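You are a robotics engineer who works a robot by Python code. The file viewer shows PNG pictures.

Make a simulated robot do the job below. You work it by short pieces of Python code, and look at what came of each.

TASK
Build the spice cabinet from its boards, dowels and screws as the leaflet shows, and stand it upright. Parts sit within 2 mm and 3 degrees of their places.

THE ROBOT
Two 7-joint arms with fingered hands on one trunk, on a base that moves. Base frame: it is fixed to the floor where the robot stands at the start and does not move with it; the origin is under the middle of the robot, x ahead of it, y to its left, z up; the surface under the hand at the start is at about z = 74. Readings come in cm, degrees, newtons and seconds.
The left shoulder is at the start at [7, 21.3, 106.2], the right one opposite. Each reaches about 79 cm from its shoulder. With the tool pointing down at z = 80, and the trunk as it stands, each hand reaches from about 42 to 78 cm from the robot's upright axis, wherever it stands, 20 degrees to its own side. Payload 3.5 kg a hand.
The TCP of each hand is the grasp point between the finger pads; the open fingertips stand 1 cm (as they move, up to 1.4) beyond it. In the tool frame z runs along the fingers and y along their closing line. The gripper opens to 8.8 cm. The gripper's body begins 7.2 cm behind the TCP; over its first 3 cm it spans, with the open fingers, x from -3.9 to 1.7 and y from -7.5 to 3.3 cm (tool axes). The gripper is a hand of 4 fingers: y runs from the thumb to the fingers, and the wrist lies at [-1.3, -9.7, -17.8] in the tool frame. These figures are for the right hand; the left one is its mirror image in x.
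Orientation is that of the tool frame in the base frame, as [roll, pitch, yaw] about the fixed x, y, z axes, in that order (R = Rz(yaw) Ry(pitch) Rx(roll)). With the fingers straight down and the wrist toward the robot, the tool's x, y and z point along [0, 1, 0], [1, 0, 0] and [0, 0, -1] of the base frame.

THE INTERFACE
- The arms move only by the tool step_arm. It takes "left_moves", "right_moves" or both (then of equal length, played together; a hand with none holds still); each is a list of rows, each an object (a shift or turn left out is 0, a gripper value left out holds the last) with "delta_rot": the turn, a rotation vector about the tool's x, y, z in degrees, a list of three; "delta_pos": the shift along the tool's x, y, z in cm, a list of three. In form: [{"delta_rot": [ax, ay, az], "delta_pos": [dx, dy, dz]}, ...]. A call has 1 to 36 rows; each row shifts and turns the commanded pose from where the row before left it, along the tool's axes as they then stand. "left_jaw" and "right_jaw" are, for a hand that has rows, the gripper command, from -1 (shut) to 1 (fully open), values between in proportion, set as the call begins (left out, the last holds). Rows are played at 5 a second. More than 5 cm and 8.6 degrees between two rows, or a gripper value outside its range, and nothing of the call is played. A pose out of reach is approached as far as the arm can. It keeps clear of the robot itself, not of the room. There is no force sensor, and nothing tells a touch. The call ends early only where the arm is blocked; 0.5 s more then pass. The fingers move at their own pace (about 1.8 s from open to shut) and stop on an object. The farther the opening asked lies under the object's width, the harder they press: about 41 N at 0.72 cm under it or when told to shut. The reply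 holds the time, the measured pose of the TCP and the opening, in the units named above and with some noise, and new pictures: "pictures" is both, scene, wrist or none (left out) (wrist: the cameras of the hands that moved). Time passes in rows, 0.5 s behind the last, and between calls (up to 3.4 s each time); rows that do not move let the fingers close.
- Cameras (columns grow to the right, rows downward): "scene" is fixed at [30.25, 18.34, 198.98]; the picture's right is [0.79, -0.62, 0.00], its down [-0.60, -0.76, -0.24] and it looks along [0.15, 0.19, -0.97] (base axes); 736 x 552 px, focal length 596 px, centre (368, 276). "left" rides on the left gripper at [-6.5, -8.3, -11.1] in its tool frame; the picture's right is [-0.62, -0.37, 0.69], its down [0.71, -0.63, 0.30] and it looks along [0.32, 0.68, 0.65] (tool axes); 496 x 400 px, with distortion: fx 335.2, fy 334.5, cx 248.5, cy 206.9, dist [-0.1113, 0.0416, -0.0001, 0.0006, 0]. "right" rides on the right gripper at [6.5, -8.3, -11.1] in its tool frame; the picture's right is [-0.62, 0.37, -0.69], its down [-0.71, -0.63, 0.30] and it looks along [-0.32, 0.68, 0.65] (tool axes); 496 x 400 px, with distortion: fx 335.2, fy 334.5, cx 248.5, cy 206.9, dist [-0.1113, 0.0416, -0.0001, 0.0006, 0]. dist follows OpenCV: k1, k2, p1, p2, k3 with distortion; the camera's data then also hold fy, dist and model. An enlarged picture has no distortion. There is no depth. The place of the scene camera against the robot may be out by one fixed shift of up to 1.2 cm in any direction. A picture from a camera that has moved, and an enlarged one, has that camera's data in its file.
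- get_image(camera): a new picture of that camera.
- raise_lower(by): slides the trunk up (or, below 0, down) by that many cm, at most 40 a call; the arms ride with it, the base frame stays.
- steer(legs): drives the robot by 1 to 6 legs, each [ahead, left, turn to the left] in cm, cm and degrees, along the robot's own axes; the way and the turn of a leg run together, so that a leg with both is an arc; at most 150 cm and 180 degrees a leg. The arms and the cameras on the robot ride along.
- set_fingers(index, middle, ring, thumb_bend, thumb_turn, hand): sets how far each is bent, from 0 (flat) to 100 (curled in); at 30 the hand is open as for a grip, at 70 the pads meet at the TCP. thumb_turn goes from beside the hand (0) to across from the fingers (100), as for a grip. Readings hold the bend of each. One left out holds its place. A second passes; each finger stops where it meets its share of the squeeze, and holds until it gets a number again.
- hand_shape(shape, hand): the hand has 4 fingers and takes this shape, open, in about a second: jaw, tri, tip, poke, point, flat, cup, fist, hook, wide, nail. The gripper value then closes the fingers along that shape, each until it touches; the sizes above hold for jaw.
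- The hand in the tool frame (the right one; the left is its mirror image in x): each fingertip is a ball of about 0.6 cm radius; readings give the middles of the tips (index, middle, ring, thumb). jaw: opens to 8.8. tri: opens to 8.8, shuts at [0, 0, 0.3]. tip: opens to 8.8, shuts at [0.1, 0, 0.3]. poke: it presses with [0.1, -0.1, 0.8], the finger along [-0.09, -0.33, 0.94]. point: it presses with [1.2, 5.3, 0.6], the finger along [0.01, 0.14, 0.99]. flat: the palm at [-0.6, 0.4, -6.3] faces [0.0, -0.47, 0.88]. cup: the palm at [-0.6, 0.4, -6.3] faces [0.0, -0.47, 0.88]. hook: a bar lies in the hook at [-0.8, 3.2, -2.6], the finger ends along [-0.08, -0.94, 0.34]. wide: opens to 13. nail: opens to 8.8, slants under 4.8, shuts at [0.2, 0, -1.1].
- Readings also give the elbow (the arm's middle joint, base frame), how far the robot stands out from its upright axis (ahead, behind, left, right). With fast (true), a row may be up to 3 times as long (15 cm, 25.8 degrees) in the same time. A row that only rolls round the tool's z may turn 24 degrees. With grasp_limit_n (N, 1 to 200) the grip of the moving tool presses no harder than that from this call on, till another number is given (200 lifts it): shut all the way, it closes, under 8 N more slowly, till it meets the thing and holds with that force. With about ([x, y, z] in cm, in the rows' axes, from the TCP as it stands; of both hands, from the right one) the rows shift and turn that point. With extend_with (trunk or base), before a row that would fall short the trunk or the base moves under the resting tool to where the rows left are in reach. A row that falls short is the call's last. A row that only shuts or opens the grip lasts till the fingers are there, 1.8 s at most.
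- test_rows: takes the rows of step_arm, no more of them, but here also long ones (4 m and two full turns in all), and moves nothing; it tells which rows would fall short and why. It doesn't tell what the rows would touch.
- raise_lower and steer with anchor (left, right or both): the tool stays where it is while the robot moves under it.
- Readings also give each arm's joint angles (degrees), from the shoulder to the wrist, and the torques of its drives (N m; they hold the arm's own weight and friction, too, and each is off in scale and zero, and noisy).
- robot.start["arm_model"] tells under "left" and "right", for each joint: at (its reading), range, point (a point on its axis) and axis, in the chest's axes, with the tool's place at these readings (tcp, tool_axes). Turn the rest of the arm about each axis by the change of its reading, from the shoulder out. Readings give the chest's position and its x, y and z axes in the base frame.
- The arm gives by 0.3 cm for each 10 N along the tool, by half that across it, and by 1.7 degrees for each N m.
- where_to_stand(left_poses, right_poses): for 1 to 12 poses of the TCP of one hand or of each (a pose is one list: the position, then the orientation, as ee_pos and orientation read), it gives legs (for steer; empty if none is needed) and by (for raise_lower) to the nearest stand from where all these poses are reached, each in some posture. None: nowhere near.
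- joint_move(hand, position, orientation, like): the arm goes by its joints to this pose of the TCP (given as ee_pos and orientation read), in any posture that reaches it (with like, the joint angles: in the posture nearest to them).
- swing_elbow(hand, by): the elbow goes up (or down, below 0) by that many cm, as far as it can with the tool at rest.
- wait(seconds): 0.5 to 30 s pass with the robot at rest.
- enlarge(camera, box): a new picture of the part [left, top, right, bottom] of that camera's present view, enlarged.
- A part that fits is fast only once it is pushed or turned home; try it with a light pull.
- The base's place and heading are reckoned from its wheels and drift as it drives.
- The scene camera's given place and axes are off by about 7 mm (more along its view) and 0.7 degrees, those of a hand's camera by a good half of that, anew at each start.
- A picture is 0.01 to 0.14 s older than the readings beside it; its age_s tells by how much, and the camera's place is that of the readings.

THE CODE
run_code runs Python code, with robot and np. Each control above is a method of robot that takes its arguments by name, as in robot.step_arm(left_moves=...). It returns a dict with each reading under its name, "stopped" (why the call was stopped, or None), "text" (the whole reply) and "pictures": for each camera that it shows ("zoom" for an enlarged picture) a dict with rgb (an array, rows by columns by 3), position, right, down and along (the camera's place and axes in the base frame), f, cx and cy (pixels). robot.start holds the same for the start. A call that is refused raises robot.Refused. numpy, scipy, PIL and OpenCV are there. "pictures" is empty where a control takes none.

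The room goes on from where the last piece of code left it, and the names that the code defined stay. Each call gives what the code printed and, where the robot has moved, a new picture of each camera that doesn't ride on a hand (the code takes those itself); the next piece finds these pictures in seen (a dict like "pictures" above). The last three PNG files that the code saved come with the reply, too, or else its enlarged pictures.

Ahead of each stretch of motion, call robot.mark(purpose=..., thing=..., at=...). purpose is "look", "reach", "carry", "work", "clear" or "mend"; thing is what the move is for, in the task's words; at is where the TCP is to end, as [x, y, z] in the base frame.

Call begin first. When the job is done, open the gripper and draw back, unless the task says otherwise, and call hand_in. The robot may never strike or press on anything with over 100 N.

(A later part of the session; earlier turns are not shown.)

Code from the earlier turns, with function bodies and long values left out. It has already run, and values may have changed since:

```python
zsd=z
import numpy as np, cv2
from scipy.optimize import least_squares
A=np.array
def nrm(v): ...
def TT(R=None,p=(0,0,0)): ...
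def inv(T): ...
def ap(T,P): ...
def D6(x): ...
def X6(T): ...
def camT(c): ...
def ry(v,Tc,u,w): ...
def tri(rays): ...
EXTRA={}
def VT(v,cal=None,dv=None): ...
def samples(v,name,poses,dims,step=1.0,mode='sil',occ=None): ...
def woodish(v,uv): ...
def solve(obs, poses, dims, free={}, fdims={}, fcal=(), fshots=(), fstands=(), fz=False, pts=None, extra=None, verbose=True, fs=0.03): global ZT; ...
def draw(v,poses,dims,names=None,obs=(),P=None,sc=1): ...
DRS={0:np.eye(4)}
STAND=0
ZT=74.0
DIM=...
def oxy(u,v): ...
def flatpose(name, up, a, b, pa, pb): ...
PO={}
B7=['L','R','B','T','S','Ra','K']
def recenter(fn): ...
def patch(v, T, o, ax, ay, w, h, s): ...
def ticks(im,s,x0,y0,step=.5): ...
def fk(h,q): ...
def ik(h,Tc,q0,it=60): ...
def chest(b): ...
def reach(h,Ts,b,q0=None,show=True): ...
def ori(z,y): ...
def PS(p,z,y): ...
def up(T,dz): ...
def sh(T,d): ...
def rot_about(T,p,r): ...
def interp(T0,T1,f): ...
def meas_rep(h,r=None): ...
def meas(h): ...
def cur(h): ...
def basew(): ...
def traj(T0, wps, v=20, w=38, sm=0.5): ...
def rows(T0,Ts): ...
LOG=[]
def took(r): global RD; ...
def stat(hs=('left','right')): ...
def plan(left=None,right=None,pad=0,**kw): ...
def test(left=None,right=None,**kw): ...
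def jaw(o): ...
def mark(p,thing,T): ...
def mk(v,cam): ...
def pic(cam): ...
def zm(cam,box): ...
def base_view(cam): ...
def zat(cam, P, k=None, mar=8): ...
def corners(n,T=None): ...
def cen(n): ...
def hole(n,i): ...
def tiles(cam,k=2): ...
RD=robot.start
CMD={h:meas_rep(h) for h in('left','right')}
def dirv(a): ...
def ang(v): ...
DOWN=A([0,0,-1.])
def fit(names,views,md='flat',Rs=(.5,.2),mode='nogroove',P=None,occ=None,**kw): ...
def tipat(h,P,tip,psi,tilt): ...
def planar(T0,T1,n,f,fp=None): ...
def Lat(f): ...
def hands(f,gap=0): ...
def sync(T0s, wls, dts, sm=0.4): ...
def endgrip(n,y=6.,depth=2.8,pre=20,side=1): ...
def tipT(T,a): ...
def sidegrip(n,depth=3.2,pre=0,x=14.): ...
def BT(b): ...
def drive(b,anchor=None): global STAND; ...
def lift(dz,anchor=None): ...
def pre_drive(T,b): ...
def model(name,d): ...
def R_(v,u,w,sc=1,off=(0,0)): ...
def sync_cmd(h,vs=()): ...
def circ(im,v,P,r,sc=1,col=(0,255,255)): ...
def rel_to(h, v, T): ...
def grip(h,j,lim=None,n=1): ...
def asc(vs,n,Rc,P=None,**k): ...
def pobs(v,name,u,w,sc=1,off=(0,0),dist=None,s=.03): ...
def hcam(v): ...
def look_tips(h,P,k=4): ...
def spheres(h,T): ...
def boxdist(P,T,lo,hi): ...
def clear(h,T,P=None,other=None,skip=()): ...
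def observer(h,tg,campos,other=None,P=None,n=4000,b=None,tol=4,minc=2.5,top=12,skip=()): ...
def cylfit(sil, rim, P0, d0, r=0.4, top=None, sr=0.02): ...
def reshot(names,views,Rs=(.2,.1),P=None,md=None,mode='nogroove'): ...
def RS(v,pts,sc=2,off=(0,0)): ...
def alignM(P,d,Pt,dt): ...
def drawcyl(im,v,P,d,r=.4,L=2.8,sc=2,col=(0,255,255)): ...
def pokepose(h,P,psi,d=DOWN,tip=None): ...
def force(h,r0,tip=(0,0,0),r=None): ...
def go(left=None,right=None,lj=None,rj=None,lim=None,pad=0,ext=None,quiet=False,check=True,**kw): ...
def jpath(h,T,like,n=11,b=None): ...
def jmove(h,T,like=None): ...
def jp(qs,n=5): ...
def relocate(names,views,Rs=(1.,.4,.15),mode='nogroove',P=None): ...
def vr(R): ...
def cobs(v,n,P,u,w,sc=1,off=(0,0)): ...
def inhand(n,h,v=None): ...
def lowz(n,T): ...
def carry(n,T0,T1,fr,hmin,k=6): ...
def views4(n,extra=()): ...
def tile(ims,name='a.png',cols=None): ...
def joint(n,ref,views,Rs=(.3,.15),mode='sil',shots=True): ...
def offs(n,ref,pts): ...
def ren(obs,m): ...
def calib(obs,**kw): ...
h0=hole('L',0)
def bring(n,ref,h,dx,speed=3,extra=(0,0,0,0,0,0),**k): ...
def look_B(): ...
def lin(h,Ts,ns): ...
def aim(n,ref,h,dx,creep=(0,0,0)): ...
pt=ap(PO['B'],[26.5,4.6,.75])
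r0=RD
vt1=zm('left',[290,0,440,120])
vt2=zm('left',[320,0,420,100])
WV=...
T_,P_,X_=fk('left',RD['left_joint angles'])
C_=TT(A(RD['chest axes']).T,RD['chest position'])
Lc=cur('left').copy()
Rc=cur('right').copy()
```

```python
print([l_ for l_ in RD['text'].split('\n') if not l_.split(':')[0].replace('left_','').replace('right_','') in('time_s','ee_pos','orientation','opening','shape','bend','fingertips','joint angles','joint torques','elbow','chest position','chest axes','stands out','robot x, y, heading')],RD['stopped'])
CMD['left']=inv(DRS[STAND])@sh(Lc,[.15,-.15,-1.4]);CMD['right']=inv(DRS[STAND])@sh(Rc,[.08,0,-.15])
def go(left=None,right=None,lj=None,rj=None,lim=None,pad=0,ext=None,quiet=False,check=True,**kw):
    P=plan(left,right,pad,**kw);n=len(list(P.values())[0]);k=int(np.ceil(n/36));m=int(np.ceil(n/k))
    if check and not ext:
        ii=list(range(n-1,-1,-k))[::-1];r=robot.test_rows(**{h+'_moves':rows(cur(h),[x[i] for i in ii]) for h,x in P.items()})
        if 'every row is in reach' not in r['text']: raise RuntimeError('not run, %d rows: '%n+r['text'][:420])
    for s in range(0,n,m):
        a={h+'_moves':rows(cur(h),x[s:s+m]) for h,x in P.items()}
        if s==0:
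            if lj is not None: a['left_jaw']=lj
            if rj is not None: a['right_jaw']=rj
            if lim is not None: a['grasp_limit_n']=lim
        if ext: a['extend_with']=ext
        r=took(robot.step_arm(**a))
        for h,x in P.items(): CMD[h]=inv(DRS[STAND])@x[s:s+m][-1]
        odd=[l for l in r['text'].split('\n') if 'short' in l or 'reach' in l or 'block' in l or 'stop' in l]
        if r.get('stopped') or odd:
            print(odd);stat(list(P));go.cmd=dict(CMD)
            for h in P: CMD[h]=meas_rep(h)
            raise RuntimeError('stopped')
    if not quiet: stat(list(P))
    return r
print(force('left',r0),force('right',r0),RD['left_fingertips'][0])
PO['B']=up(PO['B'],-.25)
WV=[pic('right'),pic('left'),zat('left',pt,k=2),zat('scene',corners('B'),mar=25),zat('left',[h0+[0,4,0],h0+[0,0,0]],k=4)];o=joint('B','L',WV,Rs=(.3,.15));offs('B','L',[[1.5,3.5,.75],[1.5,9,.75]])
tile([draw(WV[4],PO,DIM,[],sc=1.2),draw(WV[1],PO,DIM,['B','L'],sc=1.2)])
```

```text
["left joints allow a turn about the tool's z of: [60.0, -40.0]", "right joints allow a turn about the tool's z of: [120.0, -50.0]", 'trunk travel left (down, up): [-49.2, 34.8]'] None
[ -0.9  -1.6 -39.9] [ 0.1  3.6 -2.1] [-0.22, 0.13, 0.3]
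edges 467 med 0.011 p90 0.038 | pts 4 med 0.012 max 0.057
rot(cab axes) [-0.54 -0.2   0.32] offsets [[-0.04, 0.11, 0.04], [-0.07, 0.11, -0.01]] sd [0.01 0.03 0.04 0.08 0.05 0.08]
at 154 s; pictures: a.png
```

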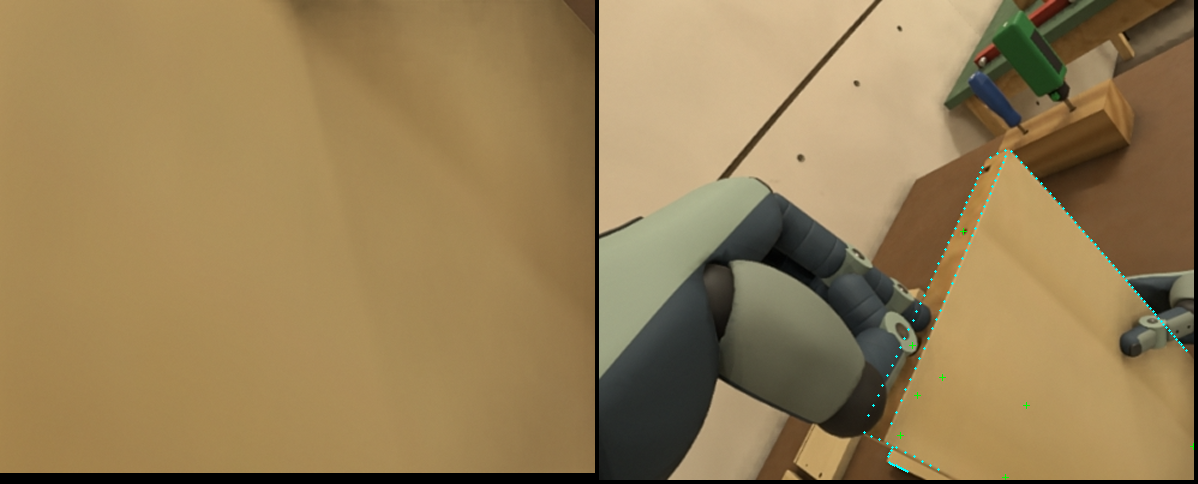

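```python
Lc=cur('left').copy();Rc=cur('right').copy()
LW=PS([47,41,96],nrm([.05,-.45,-.9]),dirv(-50))
mark('clear','bottom board',LW)
go(left=[(up(Lc,3.4),6),(sh(Lc,[0,2,7]),12),sh(interp(Lc,LW,.5),[0,0,7]),LW],right=[(up(Rc,.45),1)],pad=1)
WV=[pic('right'),pic('left'),zat('left',np.vstack([corners('B'),corners('L')])),zat('scene',corners('B'),mar=25),zat('scene',corners('L'))]
fit('L',WV[3:]);o=joint('B','L',WV,Rs=(.3,.15));offs('B','L',[[1.5,3.5,.75],[1.5,9,.75]]);print(hole('L',0),h0)
Rc=cur('right').copy();arc=[tipT(Rc,-a) for a in np.linspace(0,90,10)[1:]]
print([round(clear('right',T,skip=('B','L')),1) for T in arc]);r=test(right=arc)
tile([draw(WV[2],PO,DIM,['B','L'],sc=1.5),draw(WV[3],PO,DIM,['B','L'])])
```

```text
left t 159 p [46.96 41.13 96.2 ] dp [-0.04  0.13  0.2 ] dr [ 0.23 -0.17  0.35] open 0.02 q [128, 44, 43, 47, 8, -67, -61] elb [ 11.  52. 105.]
right t 159 p [ 37.47 -10.55  87.99] dp [ 0.24 -0.29  0.34] dr [ 0.08 -0.    0.32] open 0.49 q [40, 50, 124, 86, -34, -34, 8] elb [ -0. -30.  78.]
edges 210 med 0.022 p90 0.042 | pts 6 med 0.003 max 0.014
edges 1163 med 0.025 p90 0.054 | pts 18 med 0.010 max 0.048
rot(cab axes) [ 1.18 -0.07 -0.07] offsets [[-0.08, 0.16, 0.04], [-0.07, 0.16, 0.15]] sd [0.01 0.03 0.07 0.09 0.04 0.08]
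[37.15943669 -3.39523573 75.48455114] [37.14541343 -3.42409992 75.48455114]
[np.float64(3.0), np.float64(5.4), np.float64(8.3), np.float64(11.0), np.float64(13.3), np.float64(13.6), np.float64(12.5), np.float64(10.9), np.float64(8.9)]
15 rows: every row is in reach
right fingertips at the last pose, as now bent (base frame): [[35.1, 21.2, 84.5], [35.3, 20.2, 83.8], [35.6, 18.9, 83.1], [33.2, 20.2, 84.2]]
at 159 s; pictures: scene, a.png
```

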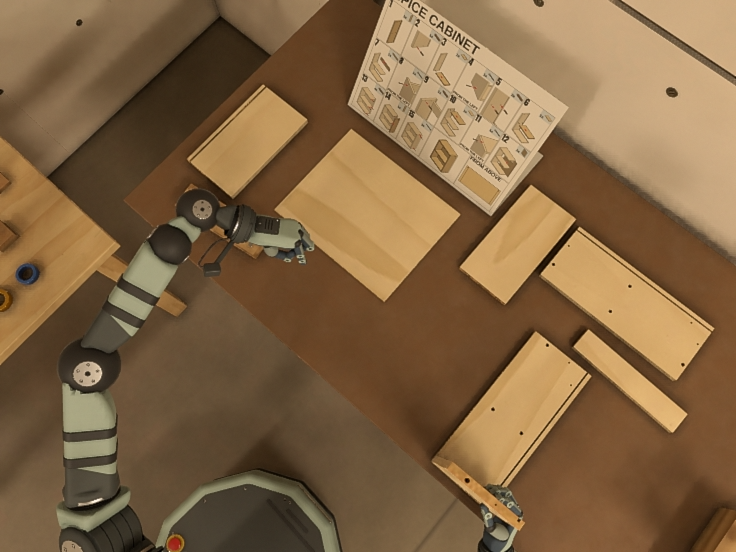

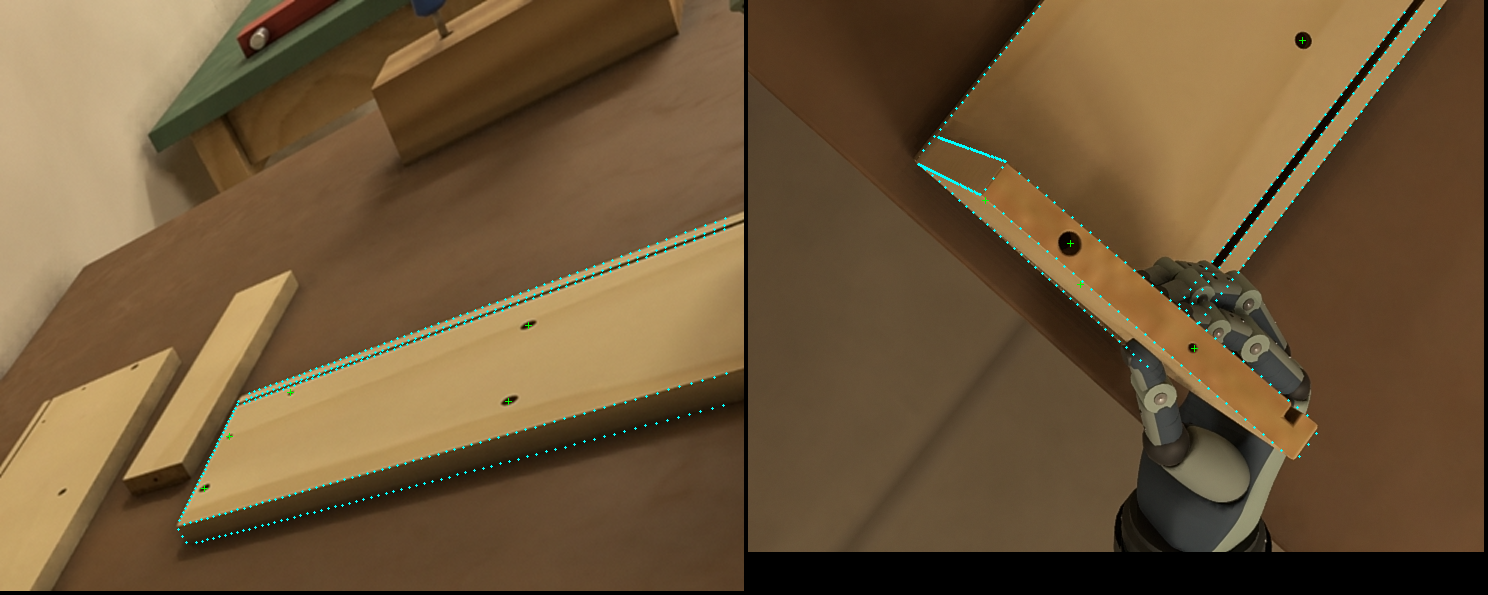

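```python
Rc=sh(cur('right'),[-.15,0,0]);L_V=PO['L'].copy()
def tipM(T,a,L=None):
    L=L_V if L is None else L;return rot_about(T,ap(L,[0,0,0]),-L[:3,2]*a)
mark('work','left side with bottom board',tipM(Rc,90))
go(right=[tipM(Rc,a) for a in np.linspace(0,35,6)[1:]],w=18,v=12);print(RD['right_fingertips'])
PO['L']=tipM(L_V,35);PO['B']=PO['L'].copy()
WV=[pic('left'),zat('scene',np.vstack([corners('B'),corners('L')]))]
tile([draw(WV[0],PO,DIM,['B','L'],sc=1.5),draw(WV[1],PO,DIM,['B','L'])])
```

```text
right t 162 p [37.3  -0.79 91.44] dp [ 0.22 -0.25  0.32] dr [ 0.13 -0.04 -0.02] open 0.49 q [67, 59, 110, 102, -2, -16, -12] elb [  2. -33.  87.]
[[0.52, 0.78, 0.3], [-0.86, 0.94, 0.28], [-2.32, 0.73, 0.12], [0.02, -1.25, 0.29]]
at 162 s; pictures: scene, a.png
```

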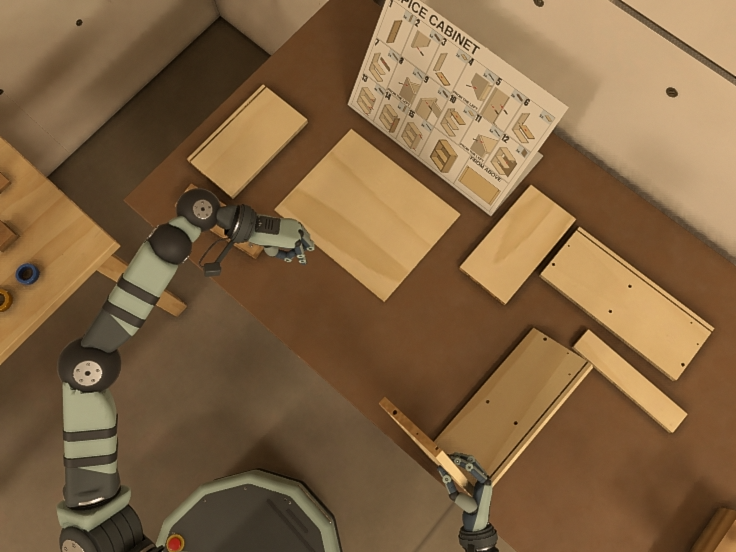

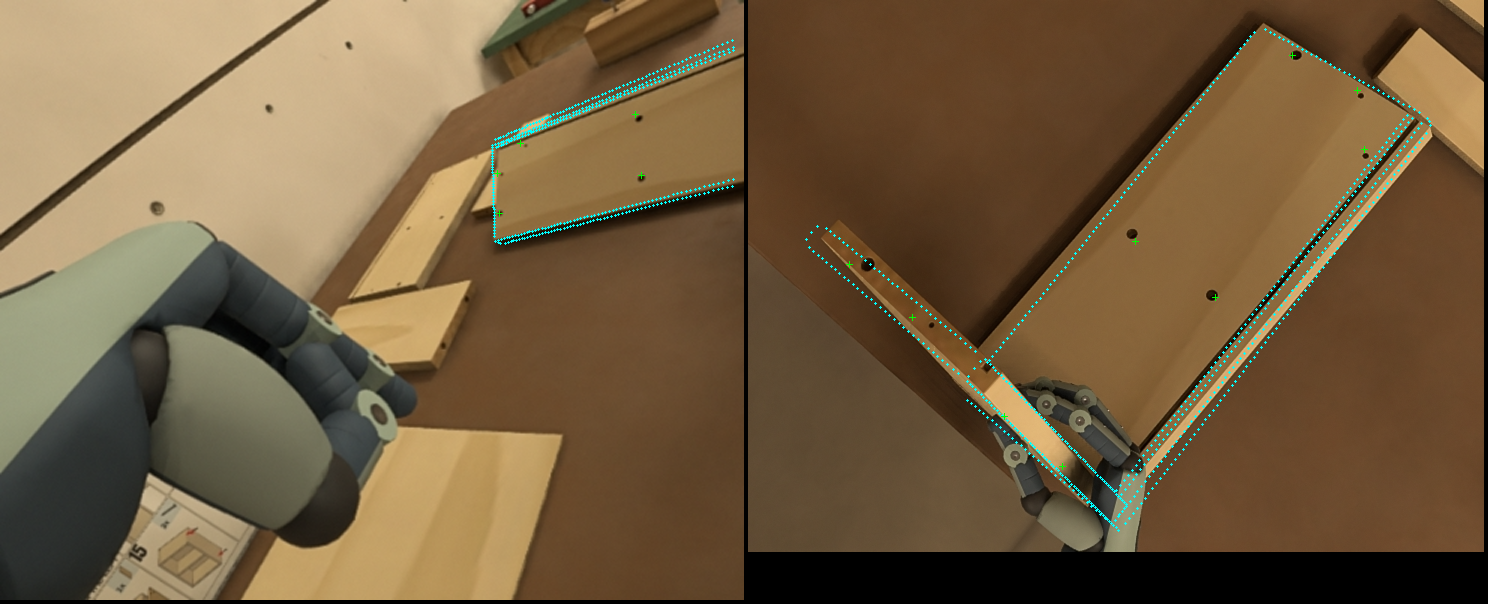

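```python
def gfit(names,views,md='6',Rs=(1.2,.6,.3,.15),**k):
    for v in views: v['anybg']=v['cam']!='scene'
    return fit(names,views,md,Rs=Rs,**k)
oc=[cobs(WV[1],'L',[1.5,3.5,33.25],1296,55,1,(748,0)),cobs(WV[1],'L',[1.5,3,15.75],1132,234,1,(748,0)),cobs(WV[1],'L',[1.5,10.1,15.75],1211,295,1,(748,0)),cobs(WV[1],'L',[1.5,11.95,29.8],1365,156,1,(748,0)),cobs(WV[1],'B',[26.5,3.5,.75],867,264,1,(748,0)),cobs(WV[1],'B',[26.5,9,.75],931,325,1,(748,0)),cobs(WV[0],'L',[1.5,10.1,15.75],638,118,1.5),cobs(WV[0],'L',[1.5,3,15.75],640,178,1.5)]
solve(oc,PO,DIM,{('L','B'):'6'});gfit(['L','B'],WV,Rs=(.3,.15))
def tipang(L): return float(np.degrees(np.arctan2(L[2,1],L[2,0])))
print(tipang(PO['L']),ap(PO['L'],[[0,0,0],[0,0,34]]).round(2),ap(inv(PO['L']),meas('right')[:3,3]).round(2))
joint('B','L',WV,Rs=(.3,.15));offs('B','L',[[1.5,3.5,.75],[1.5,9,.75]])
```

```text
edges 1 med 0.000 p90 0.000 | pts 8 med 0.045 max 0.112
edges 403 med 0.022 p90 0.135 | pts 7 med 0.015 max 0.088
30.050527162339872 [[36.73  1.44 73.96]
 [70.7   0.18 74.21]] [14.03 10.66  0.78]
edges 621 med 0.014 p90 0.047 | pts 10 med 0.014 max 0.048
rot(cab axes) [-1.08 -0.02  0.83] offsets [[-1.51, -1.19, 0.19], [-1.59, -1.19, 0.09]] sd [0.04 0.09 0.52 0.57 0.1  0.07]
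at 162 s; pictures: none, as the robot has not moved
```

```python
PO['B']=PO['L'].copy();Lm=PO['L'].copy();Rc=cur('right').copy();a0=tipang(Lm)
Lm[2,3]=ZT
go(right=[tipM(Rc,a,Lm) for a in np.linspace(0,90-a0,8)[1:]],w=20,v=12);print(RD['right_fingertips'])
PO['L']=tipM(Lm,90-a0,Lm);PO['B']=PO['L'].copy()
WV=[pic('left'),zat('scene',np.vstack([corners('B'),corners('L')])),pic('right')]
tile([draw(WV[0],PO,DIM,['B','L'],sc=1.2),draw(WV[1],PO,DIM,['B','L']),draw(WV[2],PO,DIM,['B','L'],sc=1.2)])
```

```text
right t 166 p [38.05 15.1  84.47] dp [ 0.34 -0.15  0.2 ] dr [-0.09 -0.2   0.41] open 0.49 q [102, 25, 94, 95, 53, 13, -18] elb [ 13. -20.  99.]
[[0.52, 0.78, 0.3], [-0.79, 0.81, 0.27], [-2.22, 0.66, 0.01], [0.02, -1.25, 0.29]]
at 166 s; pictures: scene, a.png
```

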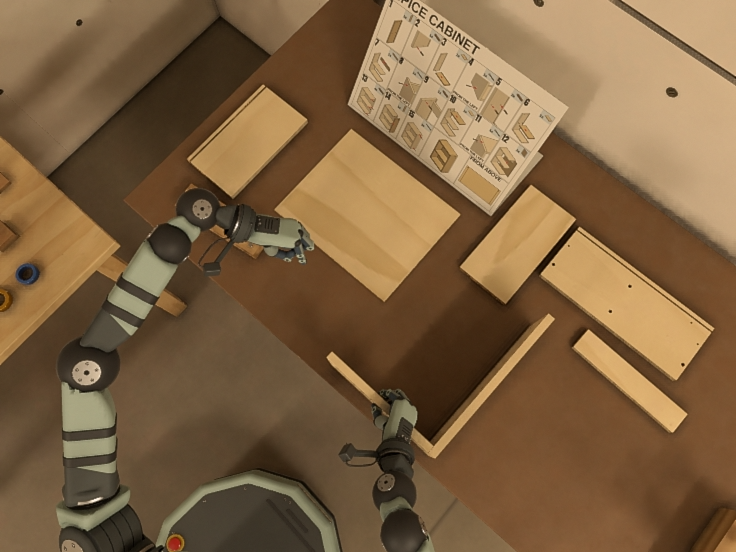

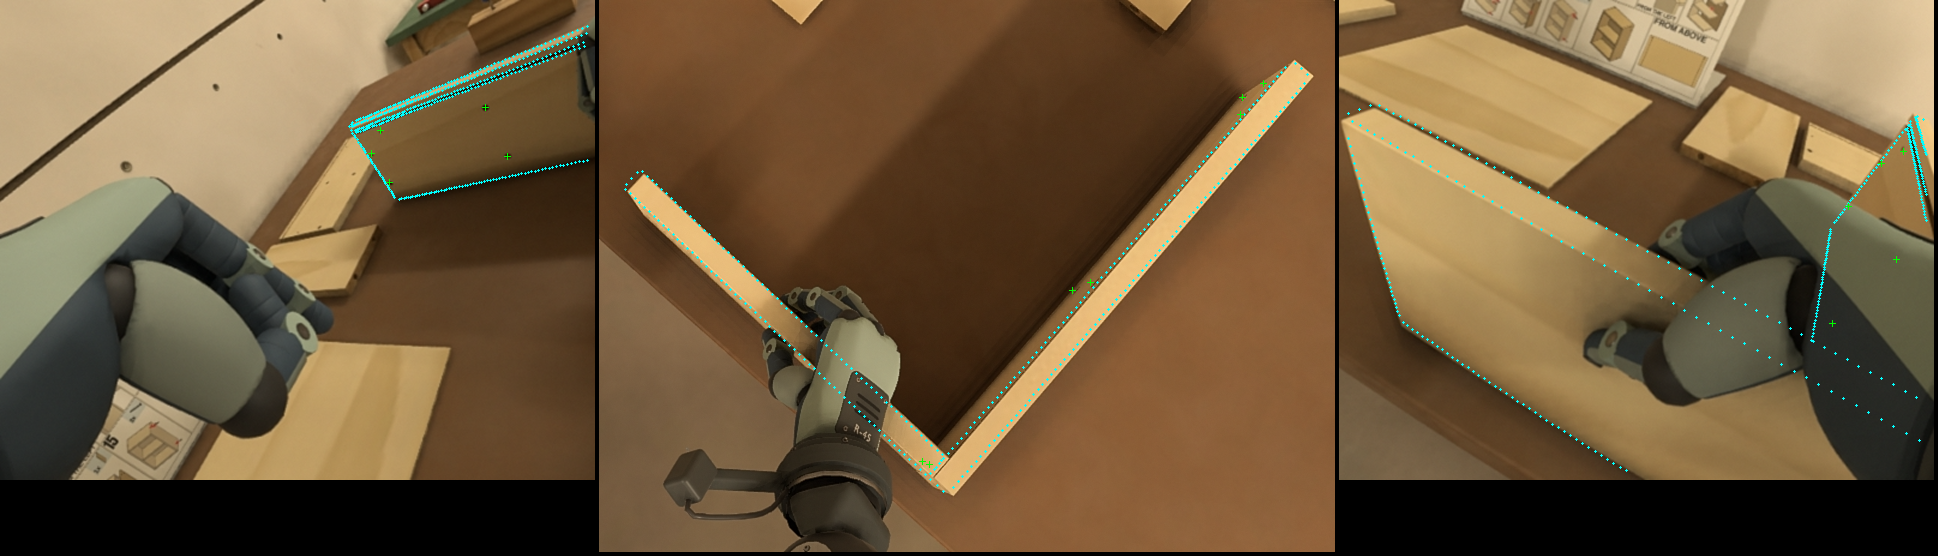

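```python
vz0=dict(zsd);vz0.update(cam='right',stand=0,shot='R0',T0=camT(zsd))
F={}
for k,a,b in(('gtop',(256,365),(1516,86)),('ghole',(108,350),(1716,350)),('btop',(224,260),(1413,249)),('bhole',(120,262),(1569,423))):
    F[k],e=tri([R_(vz0,*a),R_(vt1,*b,1.2,(1339,0))]);print(k,F[k].round(1),np.round(e,2))
mark('clear','bottom board',up(cur('right'),9))
grip('right',jaw(5),n=2)
Rc=cur('right').copy()
go(right=[(Rc@TT(None,[0,0,-6]),10)])
PO['L']=TT(ori([np.cos(.03),-np.sin(.03),0],[0,0,1]),[36.7,1.2,ZT]);PO['B']=PO['L'].copy()
WV=[pic('left'),zat('scene',np.vstack([corners('B'),corners('L')])),pic('right')]
gfit(['L','B'],WV,'flat');print(X6(PO['L']).round(2));joint('B','L',WV,Rs=(.3,.15));offs('B','L',[[1.5,3.5,.75],[1.5,9,.75]])
tile([cv2.resize(vt2['rgb'],None,fx=1.5,fy=1.5,interpolation=cv2.INTER_CUBIC),draw(WV[1],PO,DIM,['B','L']),draw(WV[2],PO,DIM,['B','L'])])
```

```text
gtop [ 52.6 -50.6  96.9] [0.01 0.01]
ghole [ 52.4 -50.3  81.7] [0.02 0.02]
btop [ 61.  -50.2  94. ] [0.02 0.02]
bhole [ 61.1 -50.8  81.4] [0.04 0.04]
right open 4.78 [[0.5, 2.97, 0.28], [-0.92, 3.1, 0.22], [-2.33, 3.14, 0.08], [0.04, -3.13, 0.21]] [48.0, 48.0, 47.0, 50.0, 100.0]
right t 170 p [37.73 11.66 89.25] dp [ 0.14 -0.22  0.03] dr [-0.01  0.05  0.28] open 4.78 q [108, 29, 96, 95, 57, 5, -18] elb [ 12. -22. 102.]
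edges 429 med 0.022 p90 0.120 | pts 3 med 0.040 max 0.075
[36.79  1.1  73.98 70.1  67.99 67.99]
edges 530 med 0.013 p90 0.051 | pts 3 med 0.014 max 0.022
rot(cab axes) [-0.02  0.04 -0.25] offsets [[-0.05, 0.01, 0.02], [-0.03, 0.01, 0.02]] sd [0.03 0.03 0.05 0.2  0.23 0.07]
at 170 s; pictures: scene, a.png
```

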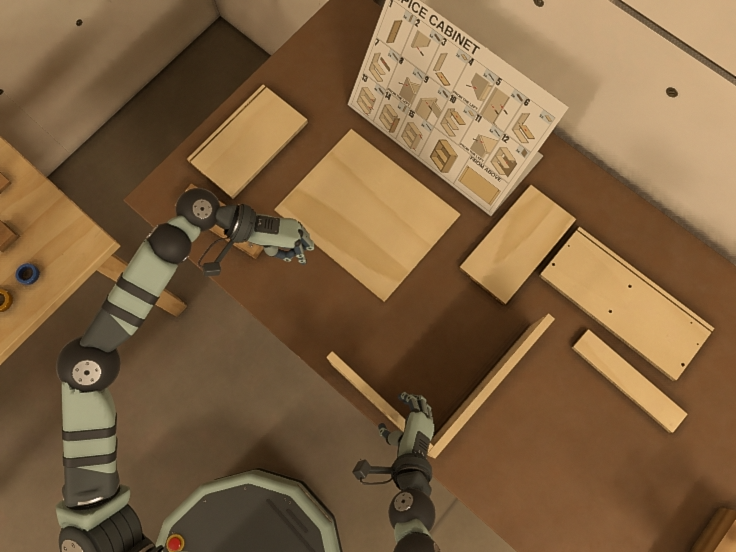

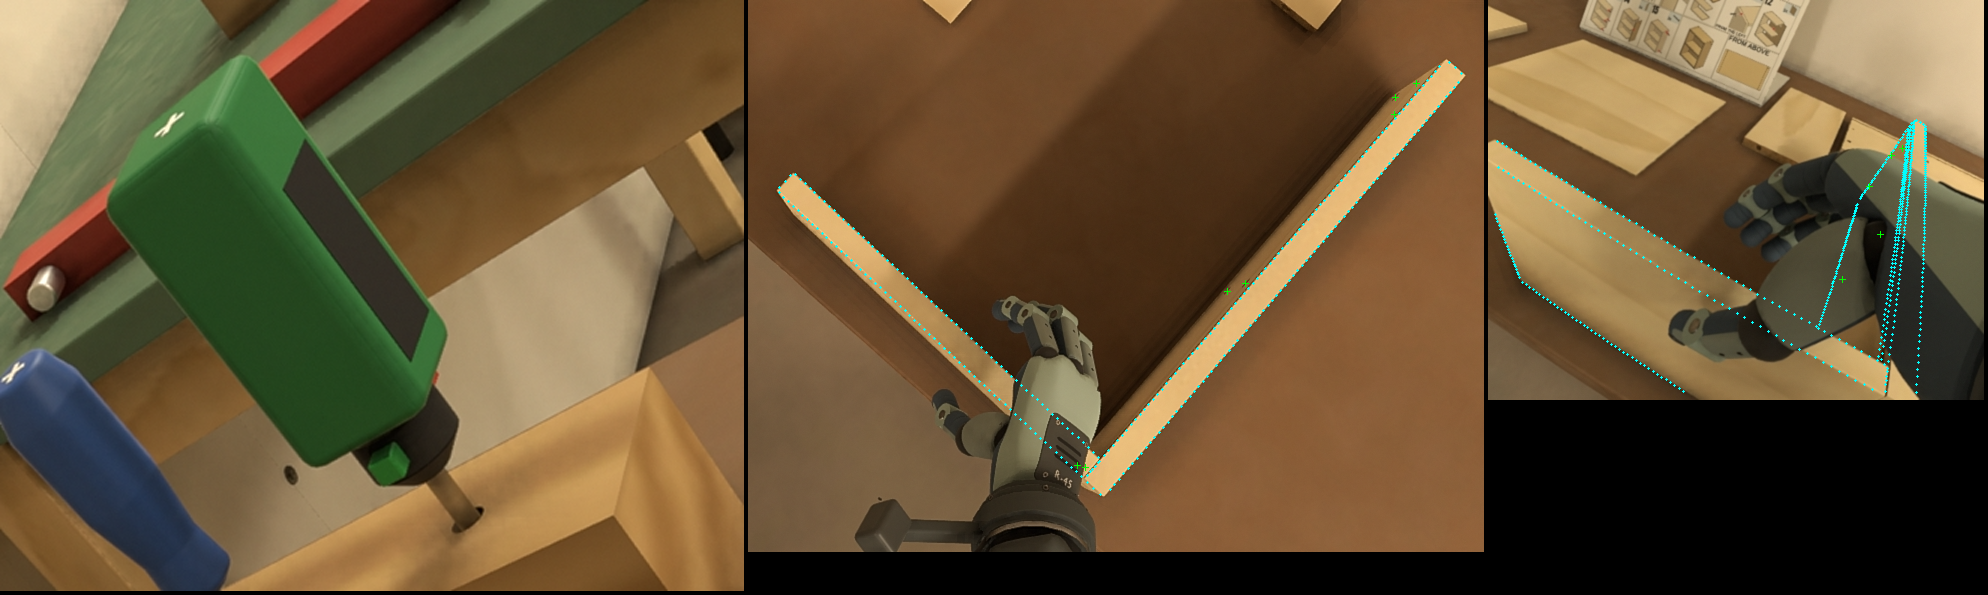

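```python
PO['B']=PO['L'].copy()
gt=A([52.5,-50.5,96.9])
for nm,yd in(('y=+v',90),('y=-v',-90)):
    T=PS(gt+[0,0,-5.4],DOWN,dirv(yd))
    for b in([0,-5,0],[0,-20,0],[-5,-10,-20],[3,-30,0],[-5,-25,-10],[0,-10,-35],[-10,-15,-10]):
        print(nm,b,[round(reach('right',[up(T,10),T],b+[bz],show=False)) for bz in(100,115)])
```

```text
y=+v [0, -5, 0] [-24, 19]
y=+v [0, -20, 0] [25, 37]
y=+v [-5, -10, -20] [-58, -39]
y=+v [3, -30, 0] [26, 40]
y=+v [-5, -25, -10] [2, 35]
y=+v [0, -10, -35] [-66, -47]
y=+v [-10, -15, -10] [-52, -34]
y=-v [0, -5, 0] [26, 34]
y=-v [0, -20, 0] [12, 21]
y=-v [-5, -10, -20] [-1, 11]
y=-v [3, -30, 0] [3, 14]
y=-v [-5, -25, -10] [4, -1]
y=-v [0, -10, -35] [-28, 4]
y=-v [-10, -15, -10] [-5, 13]
at 170 s; pictures: none, as the robot has not moved
```

```python
bD=[0,-5,0];TD=PS(gt+[0,0,7],DOWN,dirv(-90))
mark('reach','powered screwdriver',gt+[0,0,-5.4])
lift(17);sync_cmd('right');sync_cmd('left')
LR=BT(basew())@PS([44,26,100],nrm([.3,-.2,-1]),dirv(-20))
Tpd=pre_drive(TD,bD)
go(right=[sh(interp(cur('right'),Tpd,.5),[4,0,0]),Tpd],left=[LR],rj=jaw(7))
drive(bD);stat()
wr=[pic('right'),zat('right',[gt+[3,3,0],gt+[-3,-3,-17]])];wl=pic('left')
o=relocate(['L','B','R','Ra','S','K'],wr+tiles('left'))
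tile([draw(wr[0],PO,DIM,[],P=A(list(F.values())),sc=1.3),draw(wr[1],PO,DIM,[],P=A(list(F.values())),sc=1.5),draw(wl,PO,DIM,B7)])
```

```text
chest z 109.81
left t 177 p [ 27.66  36.26 100.23] dp [ 0.18 -0.17  0.23] dr [-0.    0.05 -0.1 ] open 0.02 q [159, 89, 45, 138, 55, 8, -57] elb [ -4.  64. 111.]
right t 177 p [ 30.1  -35.53 103.86] dp [-0.07 -0.01 -0.04] dr [ 0.29 -0.12  0.  ] open 6.94 q [141, 15, 5, 74, 69, -33, 26] elb [  7. -17. 130.]
base [ 1.000e-01 -5.000e+00 -3.000e-01  1.098e+02]
left t 179 p [ 43.99  20.44 100.07] dp [-0.29 -0.3   0.07] dr [-0.2  -0.2  -0.08] open 0.02 q [159, 90, 45, 138, 55, 8, -57] elb [ 10.  46. 111.]
right t 179 p [ 51.83 -50.76 104.  ] dp [-0.54  0.05  0.1 ] dr [ 0.1 -0.1  0. ] open 6.94 q [141, 15, 5, 74, 69, -33, 26] elb [ 27. -34. 130.]
edges 380 med 0.013 p90 0.031 | pts 9 med 0.012 max 0.054
stand 4 shift at work [ 0.07  0.36 -0.  ] yaw -0.17 [0.07 0.06 0.1 ]
at 179 s; pictures: scene, a.png
```

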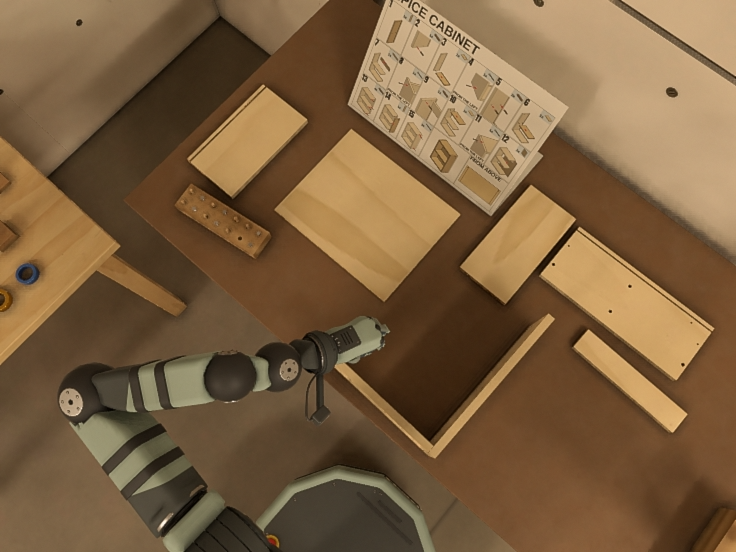

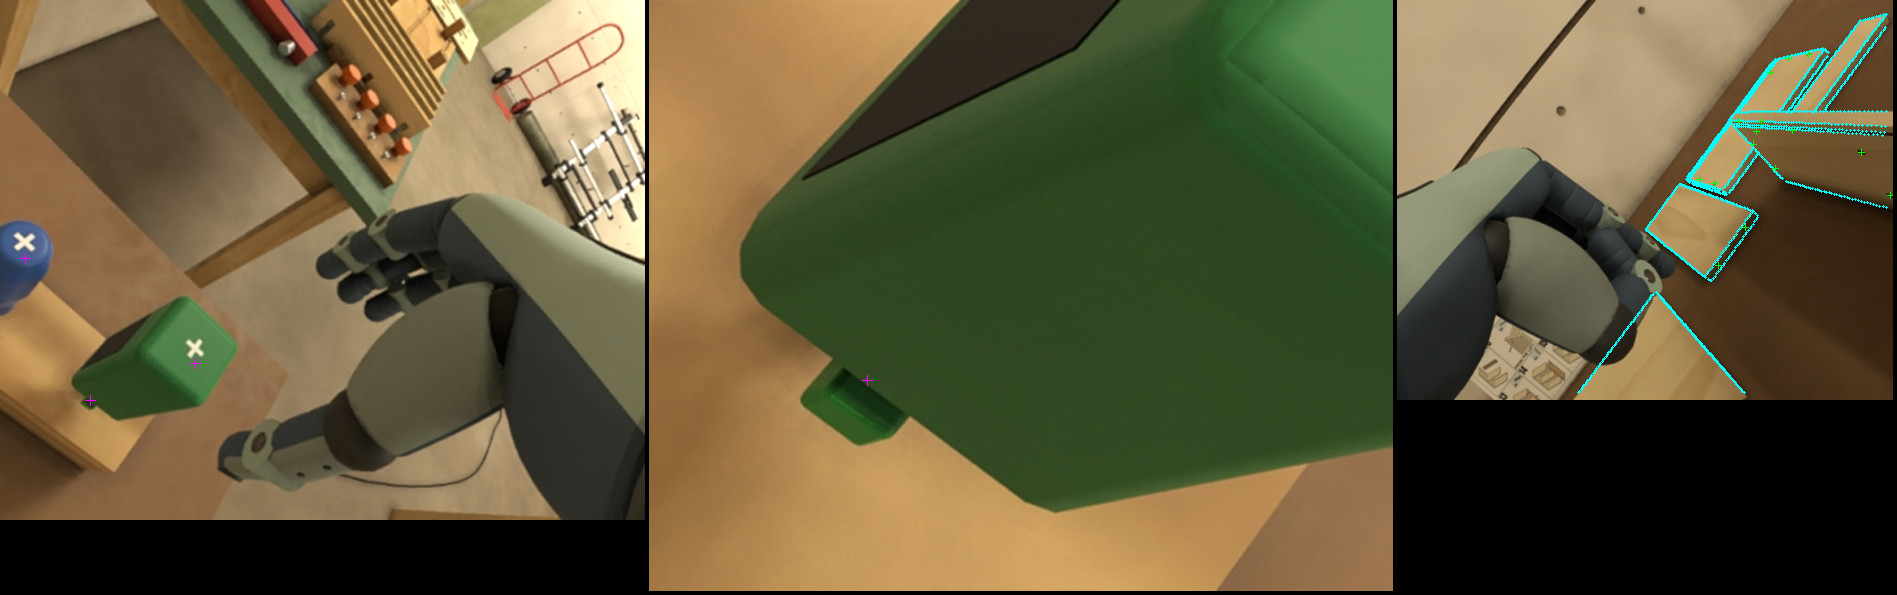

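```python
for k,a,b,c in(('gtop',(256,365),(1516,86),(195,348)),('btop',(224,260),(1413,249),(24,242))):
    P_,e=tri([R_(vz0,*a),R_(vt1,*b,1.2,(1339,0)),R_(wr[0],*c,1.3)]);print(k,P_.round(2),np.round(e,2))
wt=zm('right',[50,215,195,332])
gt=tri([R_(vz0,256,365),R_(vt1,1516,86,1.2,(1339,0)),R_(wr[0],195,348,1.3)])[0]
EXTRA['drv']=lambda d:([-d['da']/2,-d['db']/2,0],[d['da']/2,d['db']/2,d['dl']])
DIM.update(da=5.2,db=3.8,dl=11.)
PD={'drv':PS(gt,DOWN,dirv(-90))}
tile([draw(wt,PD,DIM,['drv'],P=gt,sc=1.6),draw(vt2,PD,DIM,['drv'],P=gt,sc=1.3),draw(vz0,PD,DIM,['drv'],P=gt)])
```

```text
gtop [ 52.83 -51.27  96.66] [0.15 0.11 0.07]
btop [ 61.41 -50.84  93.72] [0.2  0.09 0.16]
at 179 s; pictures: a.png
```

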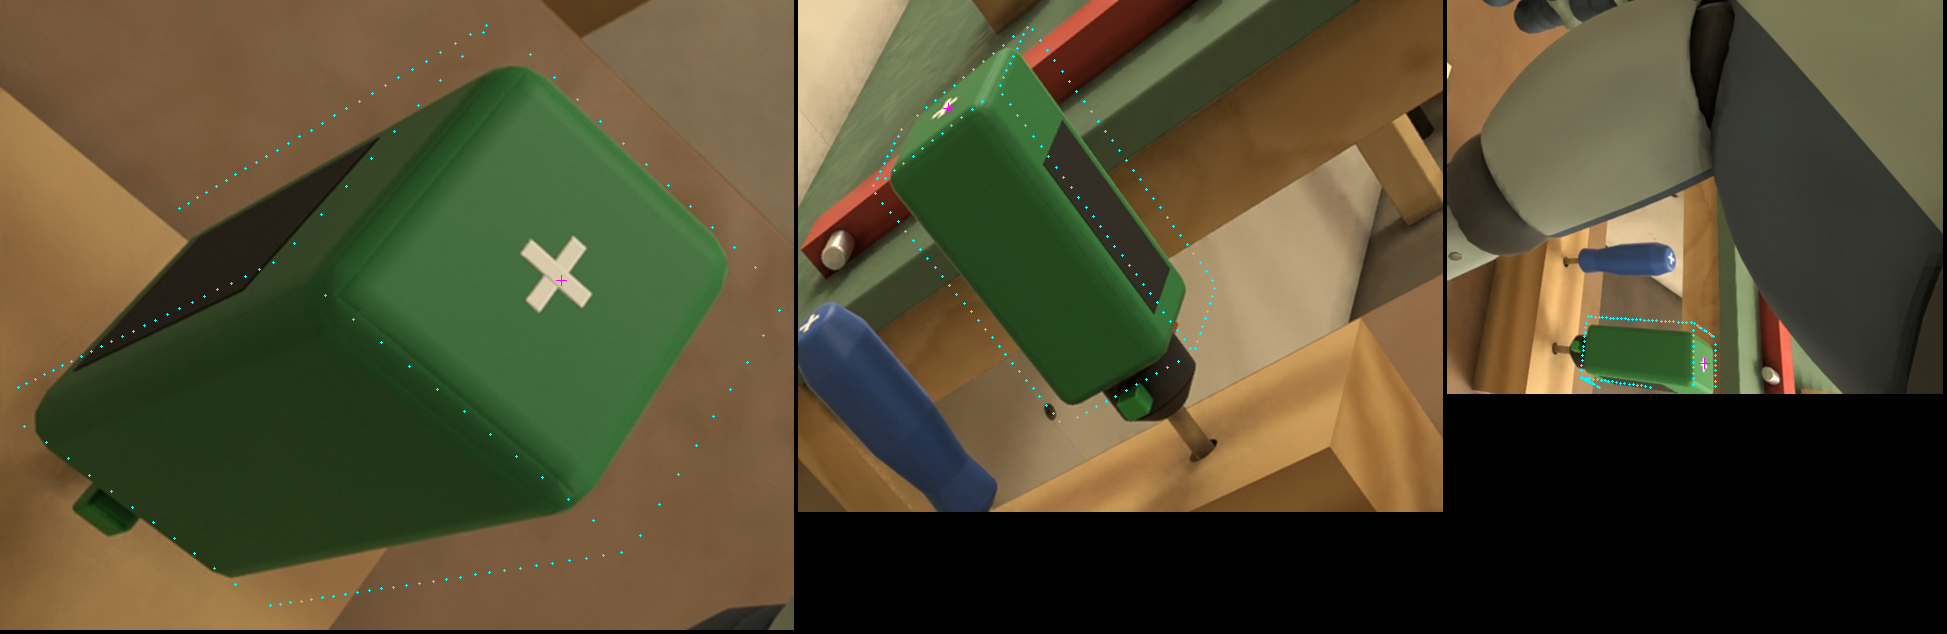

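```python
def greenfit(views,T0,free_dims=True,prior=None):
    # silhouette fit of the rounded green body
    S_=[]
    for v in views:
        im=cv2.GaussianBlur(v['rgb'],(3,3),0).astype(float);m=((im[...,1]>1.35*im[...,0])&(im[...,1]>1.5*im[...,2])&(im[...,1]>22)).astype(np.uint8)
        m=cv2.morphologyEx(m,cv2.MORPH_OPEN,np.ones((3,3)));cs=cv2.findContours(m,cv2.RETR_EXTERNAL,cv2.CHAIN_APPROX_NONE)[0]
        c=max(cs,key=len)[::4,0].astype(float);h,w=m.shape;c=c[(c[:,0]>2)&(c[:,1]>2)&(c[:,0]<w-3)&(c[:,1]<h-3)]
        Tc=VT(v);S_.append((Tc[:3,3],A([ry(v,Tc,*q)[1] for q in c])))
    def f(x):
        T=T0@D6(x[:6]);a,b,l,r=DIM['da']+x[6],DIM['db']+x[7],DIM['dl']+x[8],.45;out=[]
        for o_,d_ in S_:
            oo=ap(inv(T),o_);dd=d_@T[:3,:3];t0=(A([0,0,l/2])-oo)@dd.T;ts=t0[:,None]+np.linspace(-8,8,161)[None]
            Q=np.abs(oo+ts[...,None]*dd[:,None]-[0,0,l/2])-[a/2-r,b/2-r,l/2-r]
            out.append((np.linalg.norm(np.maximum(Q,0),axis=2)+np.minimum(Q.max(2),0)).min(1)-r)
        e=np.concatenate(out);return np.r_[np.sign(e)*.04*np.sqrt(np.log1p((e/.04)**2))/.05,x[:6]/(prior if prior is not None else A([1,1,1,5,5,5])),x[6:]/(.5 if free_dims else 1e-4)]
    s=least_squares(f,np.zeros(9),diff_step=None,max_nfev=40);DIM['da']+=s.x[6];DIM['db']+=s.x[7];DIM['dl']+=s.x[8]
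    print('green med %.3f'%np.median(abs(s.fun[:-9])*.05),s.x.round(2));return T0@D6(s.x[:6])
DIM.update(da=4.1,db=4.0,dl=10.6)
PD['drv']=greenfit([wt,vt2,vz0],PS(gt,DOWN,dirv(-90)));print(X6(PD['drv']).round(2),PD['drv'][:3,:3].round(3),DIM['da'],DIM['db'],DIM['dl'])
gc=PD['drv'][:3,3];yd=ang(PD['drv'][:3,0])
def drvgrip(d): return PS(gc-[0,0,d],DOWN,dirv(yd))@TT(None,[.8,0,0])
Tg=rel_to('right',wt,drvgrip(4.5))
go(right=[up(Tg,7),(Tg,6)],rj=jaw(6.2));r0=RD
w1=pic('right');tile([draw(w1,PD,DIM,['drv'],sc=1.5),draw(wt,PD,DIM,['drv'])])
```

```text
green med 0.031 [ 0.06  0.01  0.01  0.5   0.24 -0.44 -0.17  0.01  0.  ]
[  52.89  -51.28   96.65 -179.5    -0.68   -0.37] [[ 1.     0.008  0.004]
 [ 0.008 -1.     0.009]
 [ 0.004 -0.009 -1.   ]] 3.928291793651922 4.006986333750771 10.604428255223528
right t 184 p [ 52.83 -50.45  92.25] dp [-0.43  0.06  0.07] dr [ 0.29 -0.05  0.01] open 6.03 q [153, 48, -5, 94, 14, -13, -50] elb [ 18. -48. 126.]
at 185 s; pictures: scene, a.png
```

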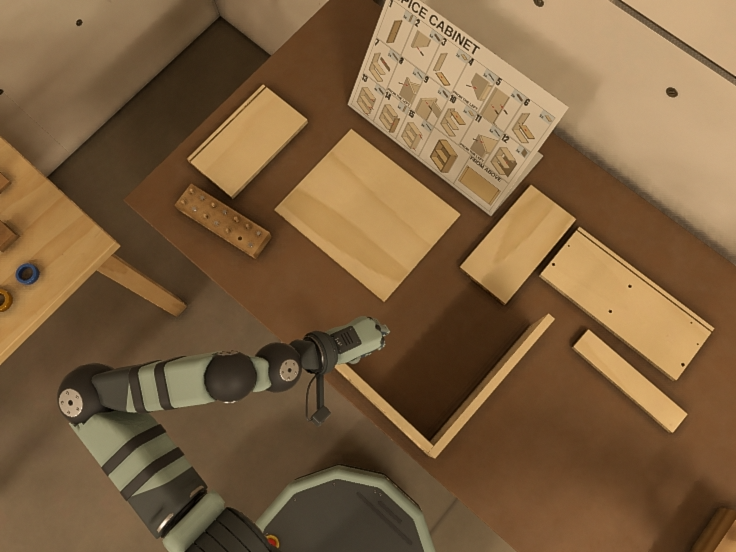

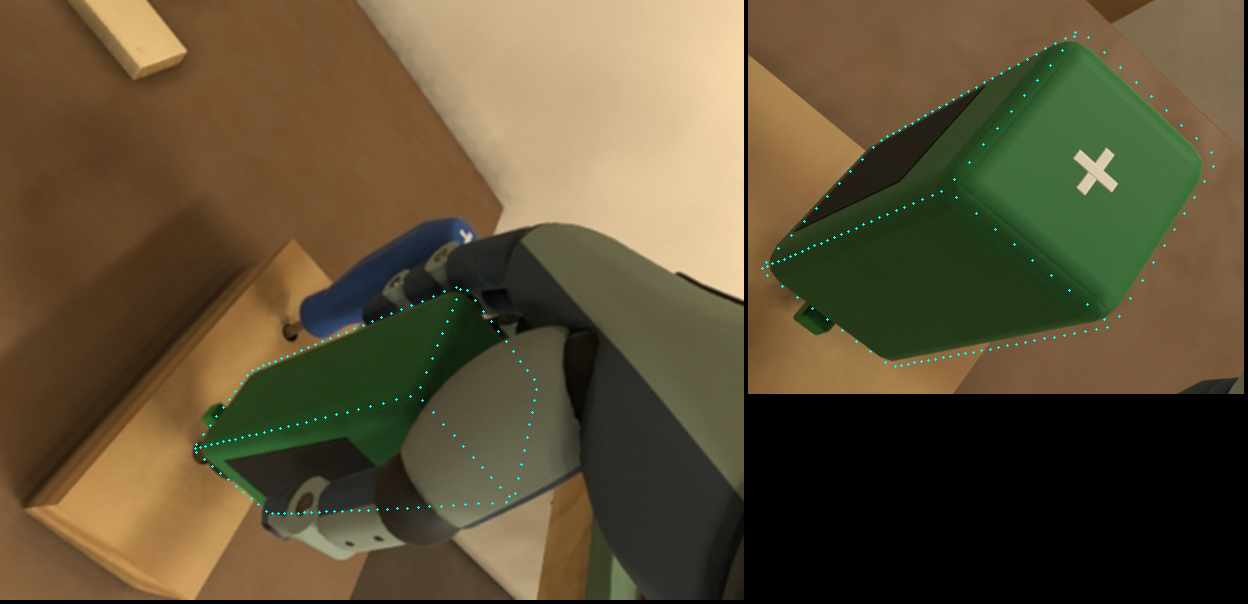

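```python
go(right=[(up(cur('right'),-1.0),2)],sm=.2);print(force('right',r0),RD['right_fingertips'])
w1=pic('right');print(ap(inv(hcam(w1)),gc).round(2));tile([draw(w1,PD,DIM,['drv'],sc=1.5)])
```

```text
right t 186 p [ 52.81 -50.44  91.1 ] dp [-0.45  0.07 -0.08] dr [ 0.29 -0.05  0.01] open 6.03 q [151, 49, -5, 94, 13, -12, -51] elb [ 19. -48. 125.]
[0.1 0.  0.6] [[0.52, 3.67, 0.35], [-0.86, 3.72, 0.34], [-2.3, 3.82, -0.01], [-0.05, -3.65, 0.18]]
[-0.79  0.01 -5.57]
at 186 s; pictures: scene, a.png
```

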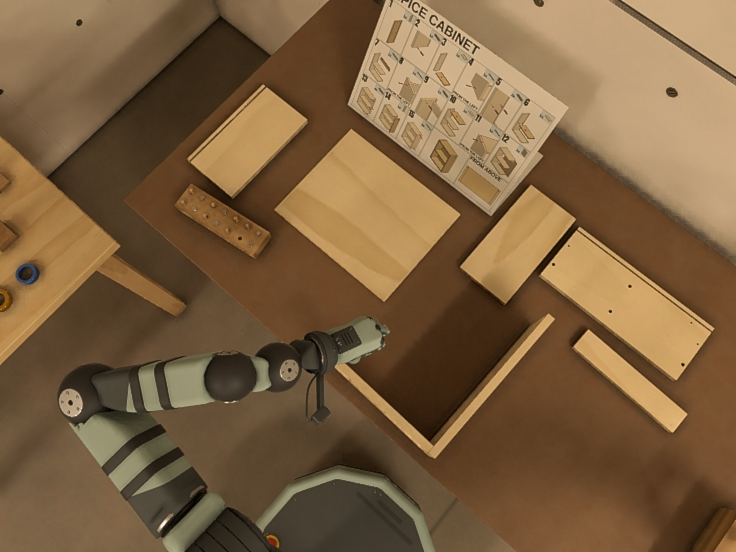

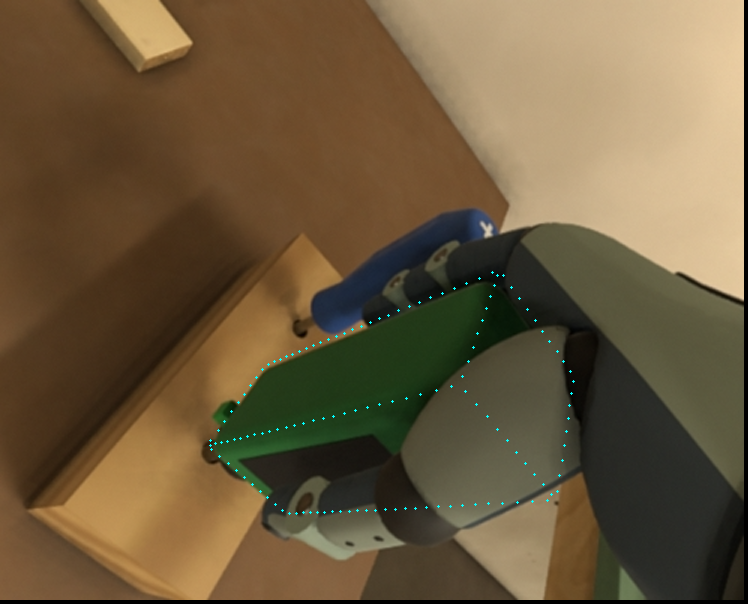

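```python
go(right=[(up(cur('right'),-.15),2)],sm=.2,quiet=True)
grip('right',-1,n=3);stat('right');print(force('right',r0))
w1=pic('right');RACK=dict(hand=hcam(w1).copy(),drv=PD['drv'].copy(),view=w1,hole=zat('right',gc-[0,0,15],k=3))
RACK['drv2']=greenfit([w1],PD['drv'],False,prior=A([.3,.3,.1,2,2,2]));print(X6(inv(hcam(w1))@RACK['drv2']).round(2))
mark('carry','powered screwdriver',up(cur('right'),9))
go(right=[(up(cur('right'),9),6)]);print(RD['right_fingertips'],force('right',r0))
w2=pic('right');w3=zm('right',[60,250,200,363]);tile([cv2.resize(w['rgb'],None,fx=1.3,fy=1.3) for w in(w1,w2,w3)])
```

```text
right open 2.96 [[0.17, 2.38, 0.33], [-1.08, 2.32, 0.29], [-2.31, 2.22, -0.05], [0.33, -2.29, 0.2]] [53.0, 55.0, 56.0, 55.0, 99.0]
right t 188 p [ 52.74 -50.28  91.13] dp [-0.52  0.23  0.1 ] dr [0.29 0.05 0.01] open 2.96 q [151, 49, -5, 94, 13, -12, -51] elb [ 19. -48. 125.]
[-0.2 -0.3  1.3]
green med 0.067 [-0.13  0.08  0.22 -0.9   0.28  4.45 -0.   -0.    0.  ]
[-8.600e-01 -6.000e-02 -5.410e+00 -1.120e+00 -7.000e-02  9.442e+01]
right t 190 p [ 52.88 -50.51 100.07] dp [-0.38  0.    0.04] dr [ 0.29 -0.05  0.01] open 2.81 q [161, 43, -6, 92, 18, -23, -48] elb [ 17. -46. 129.]
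[[0.31, 2.41, 0.34], [-1.09, 2.43, 0.27], [-2.33, 2.31, -0.04], [-0.1, -2.36, 0.2]] [-0.4 -0.8  4.5]
at 190 s; pictures: scene, a.png
```

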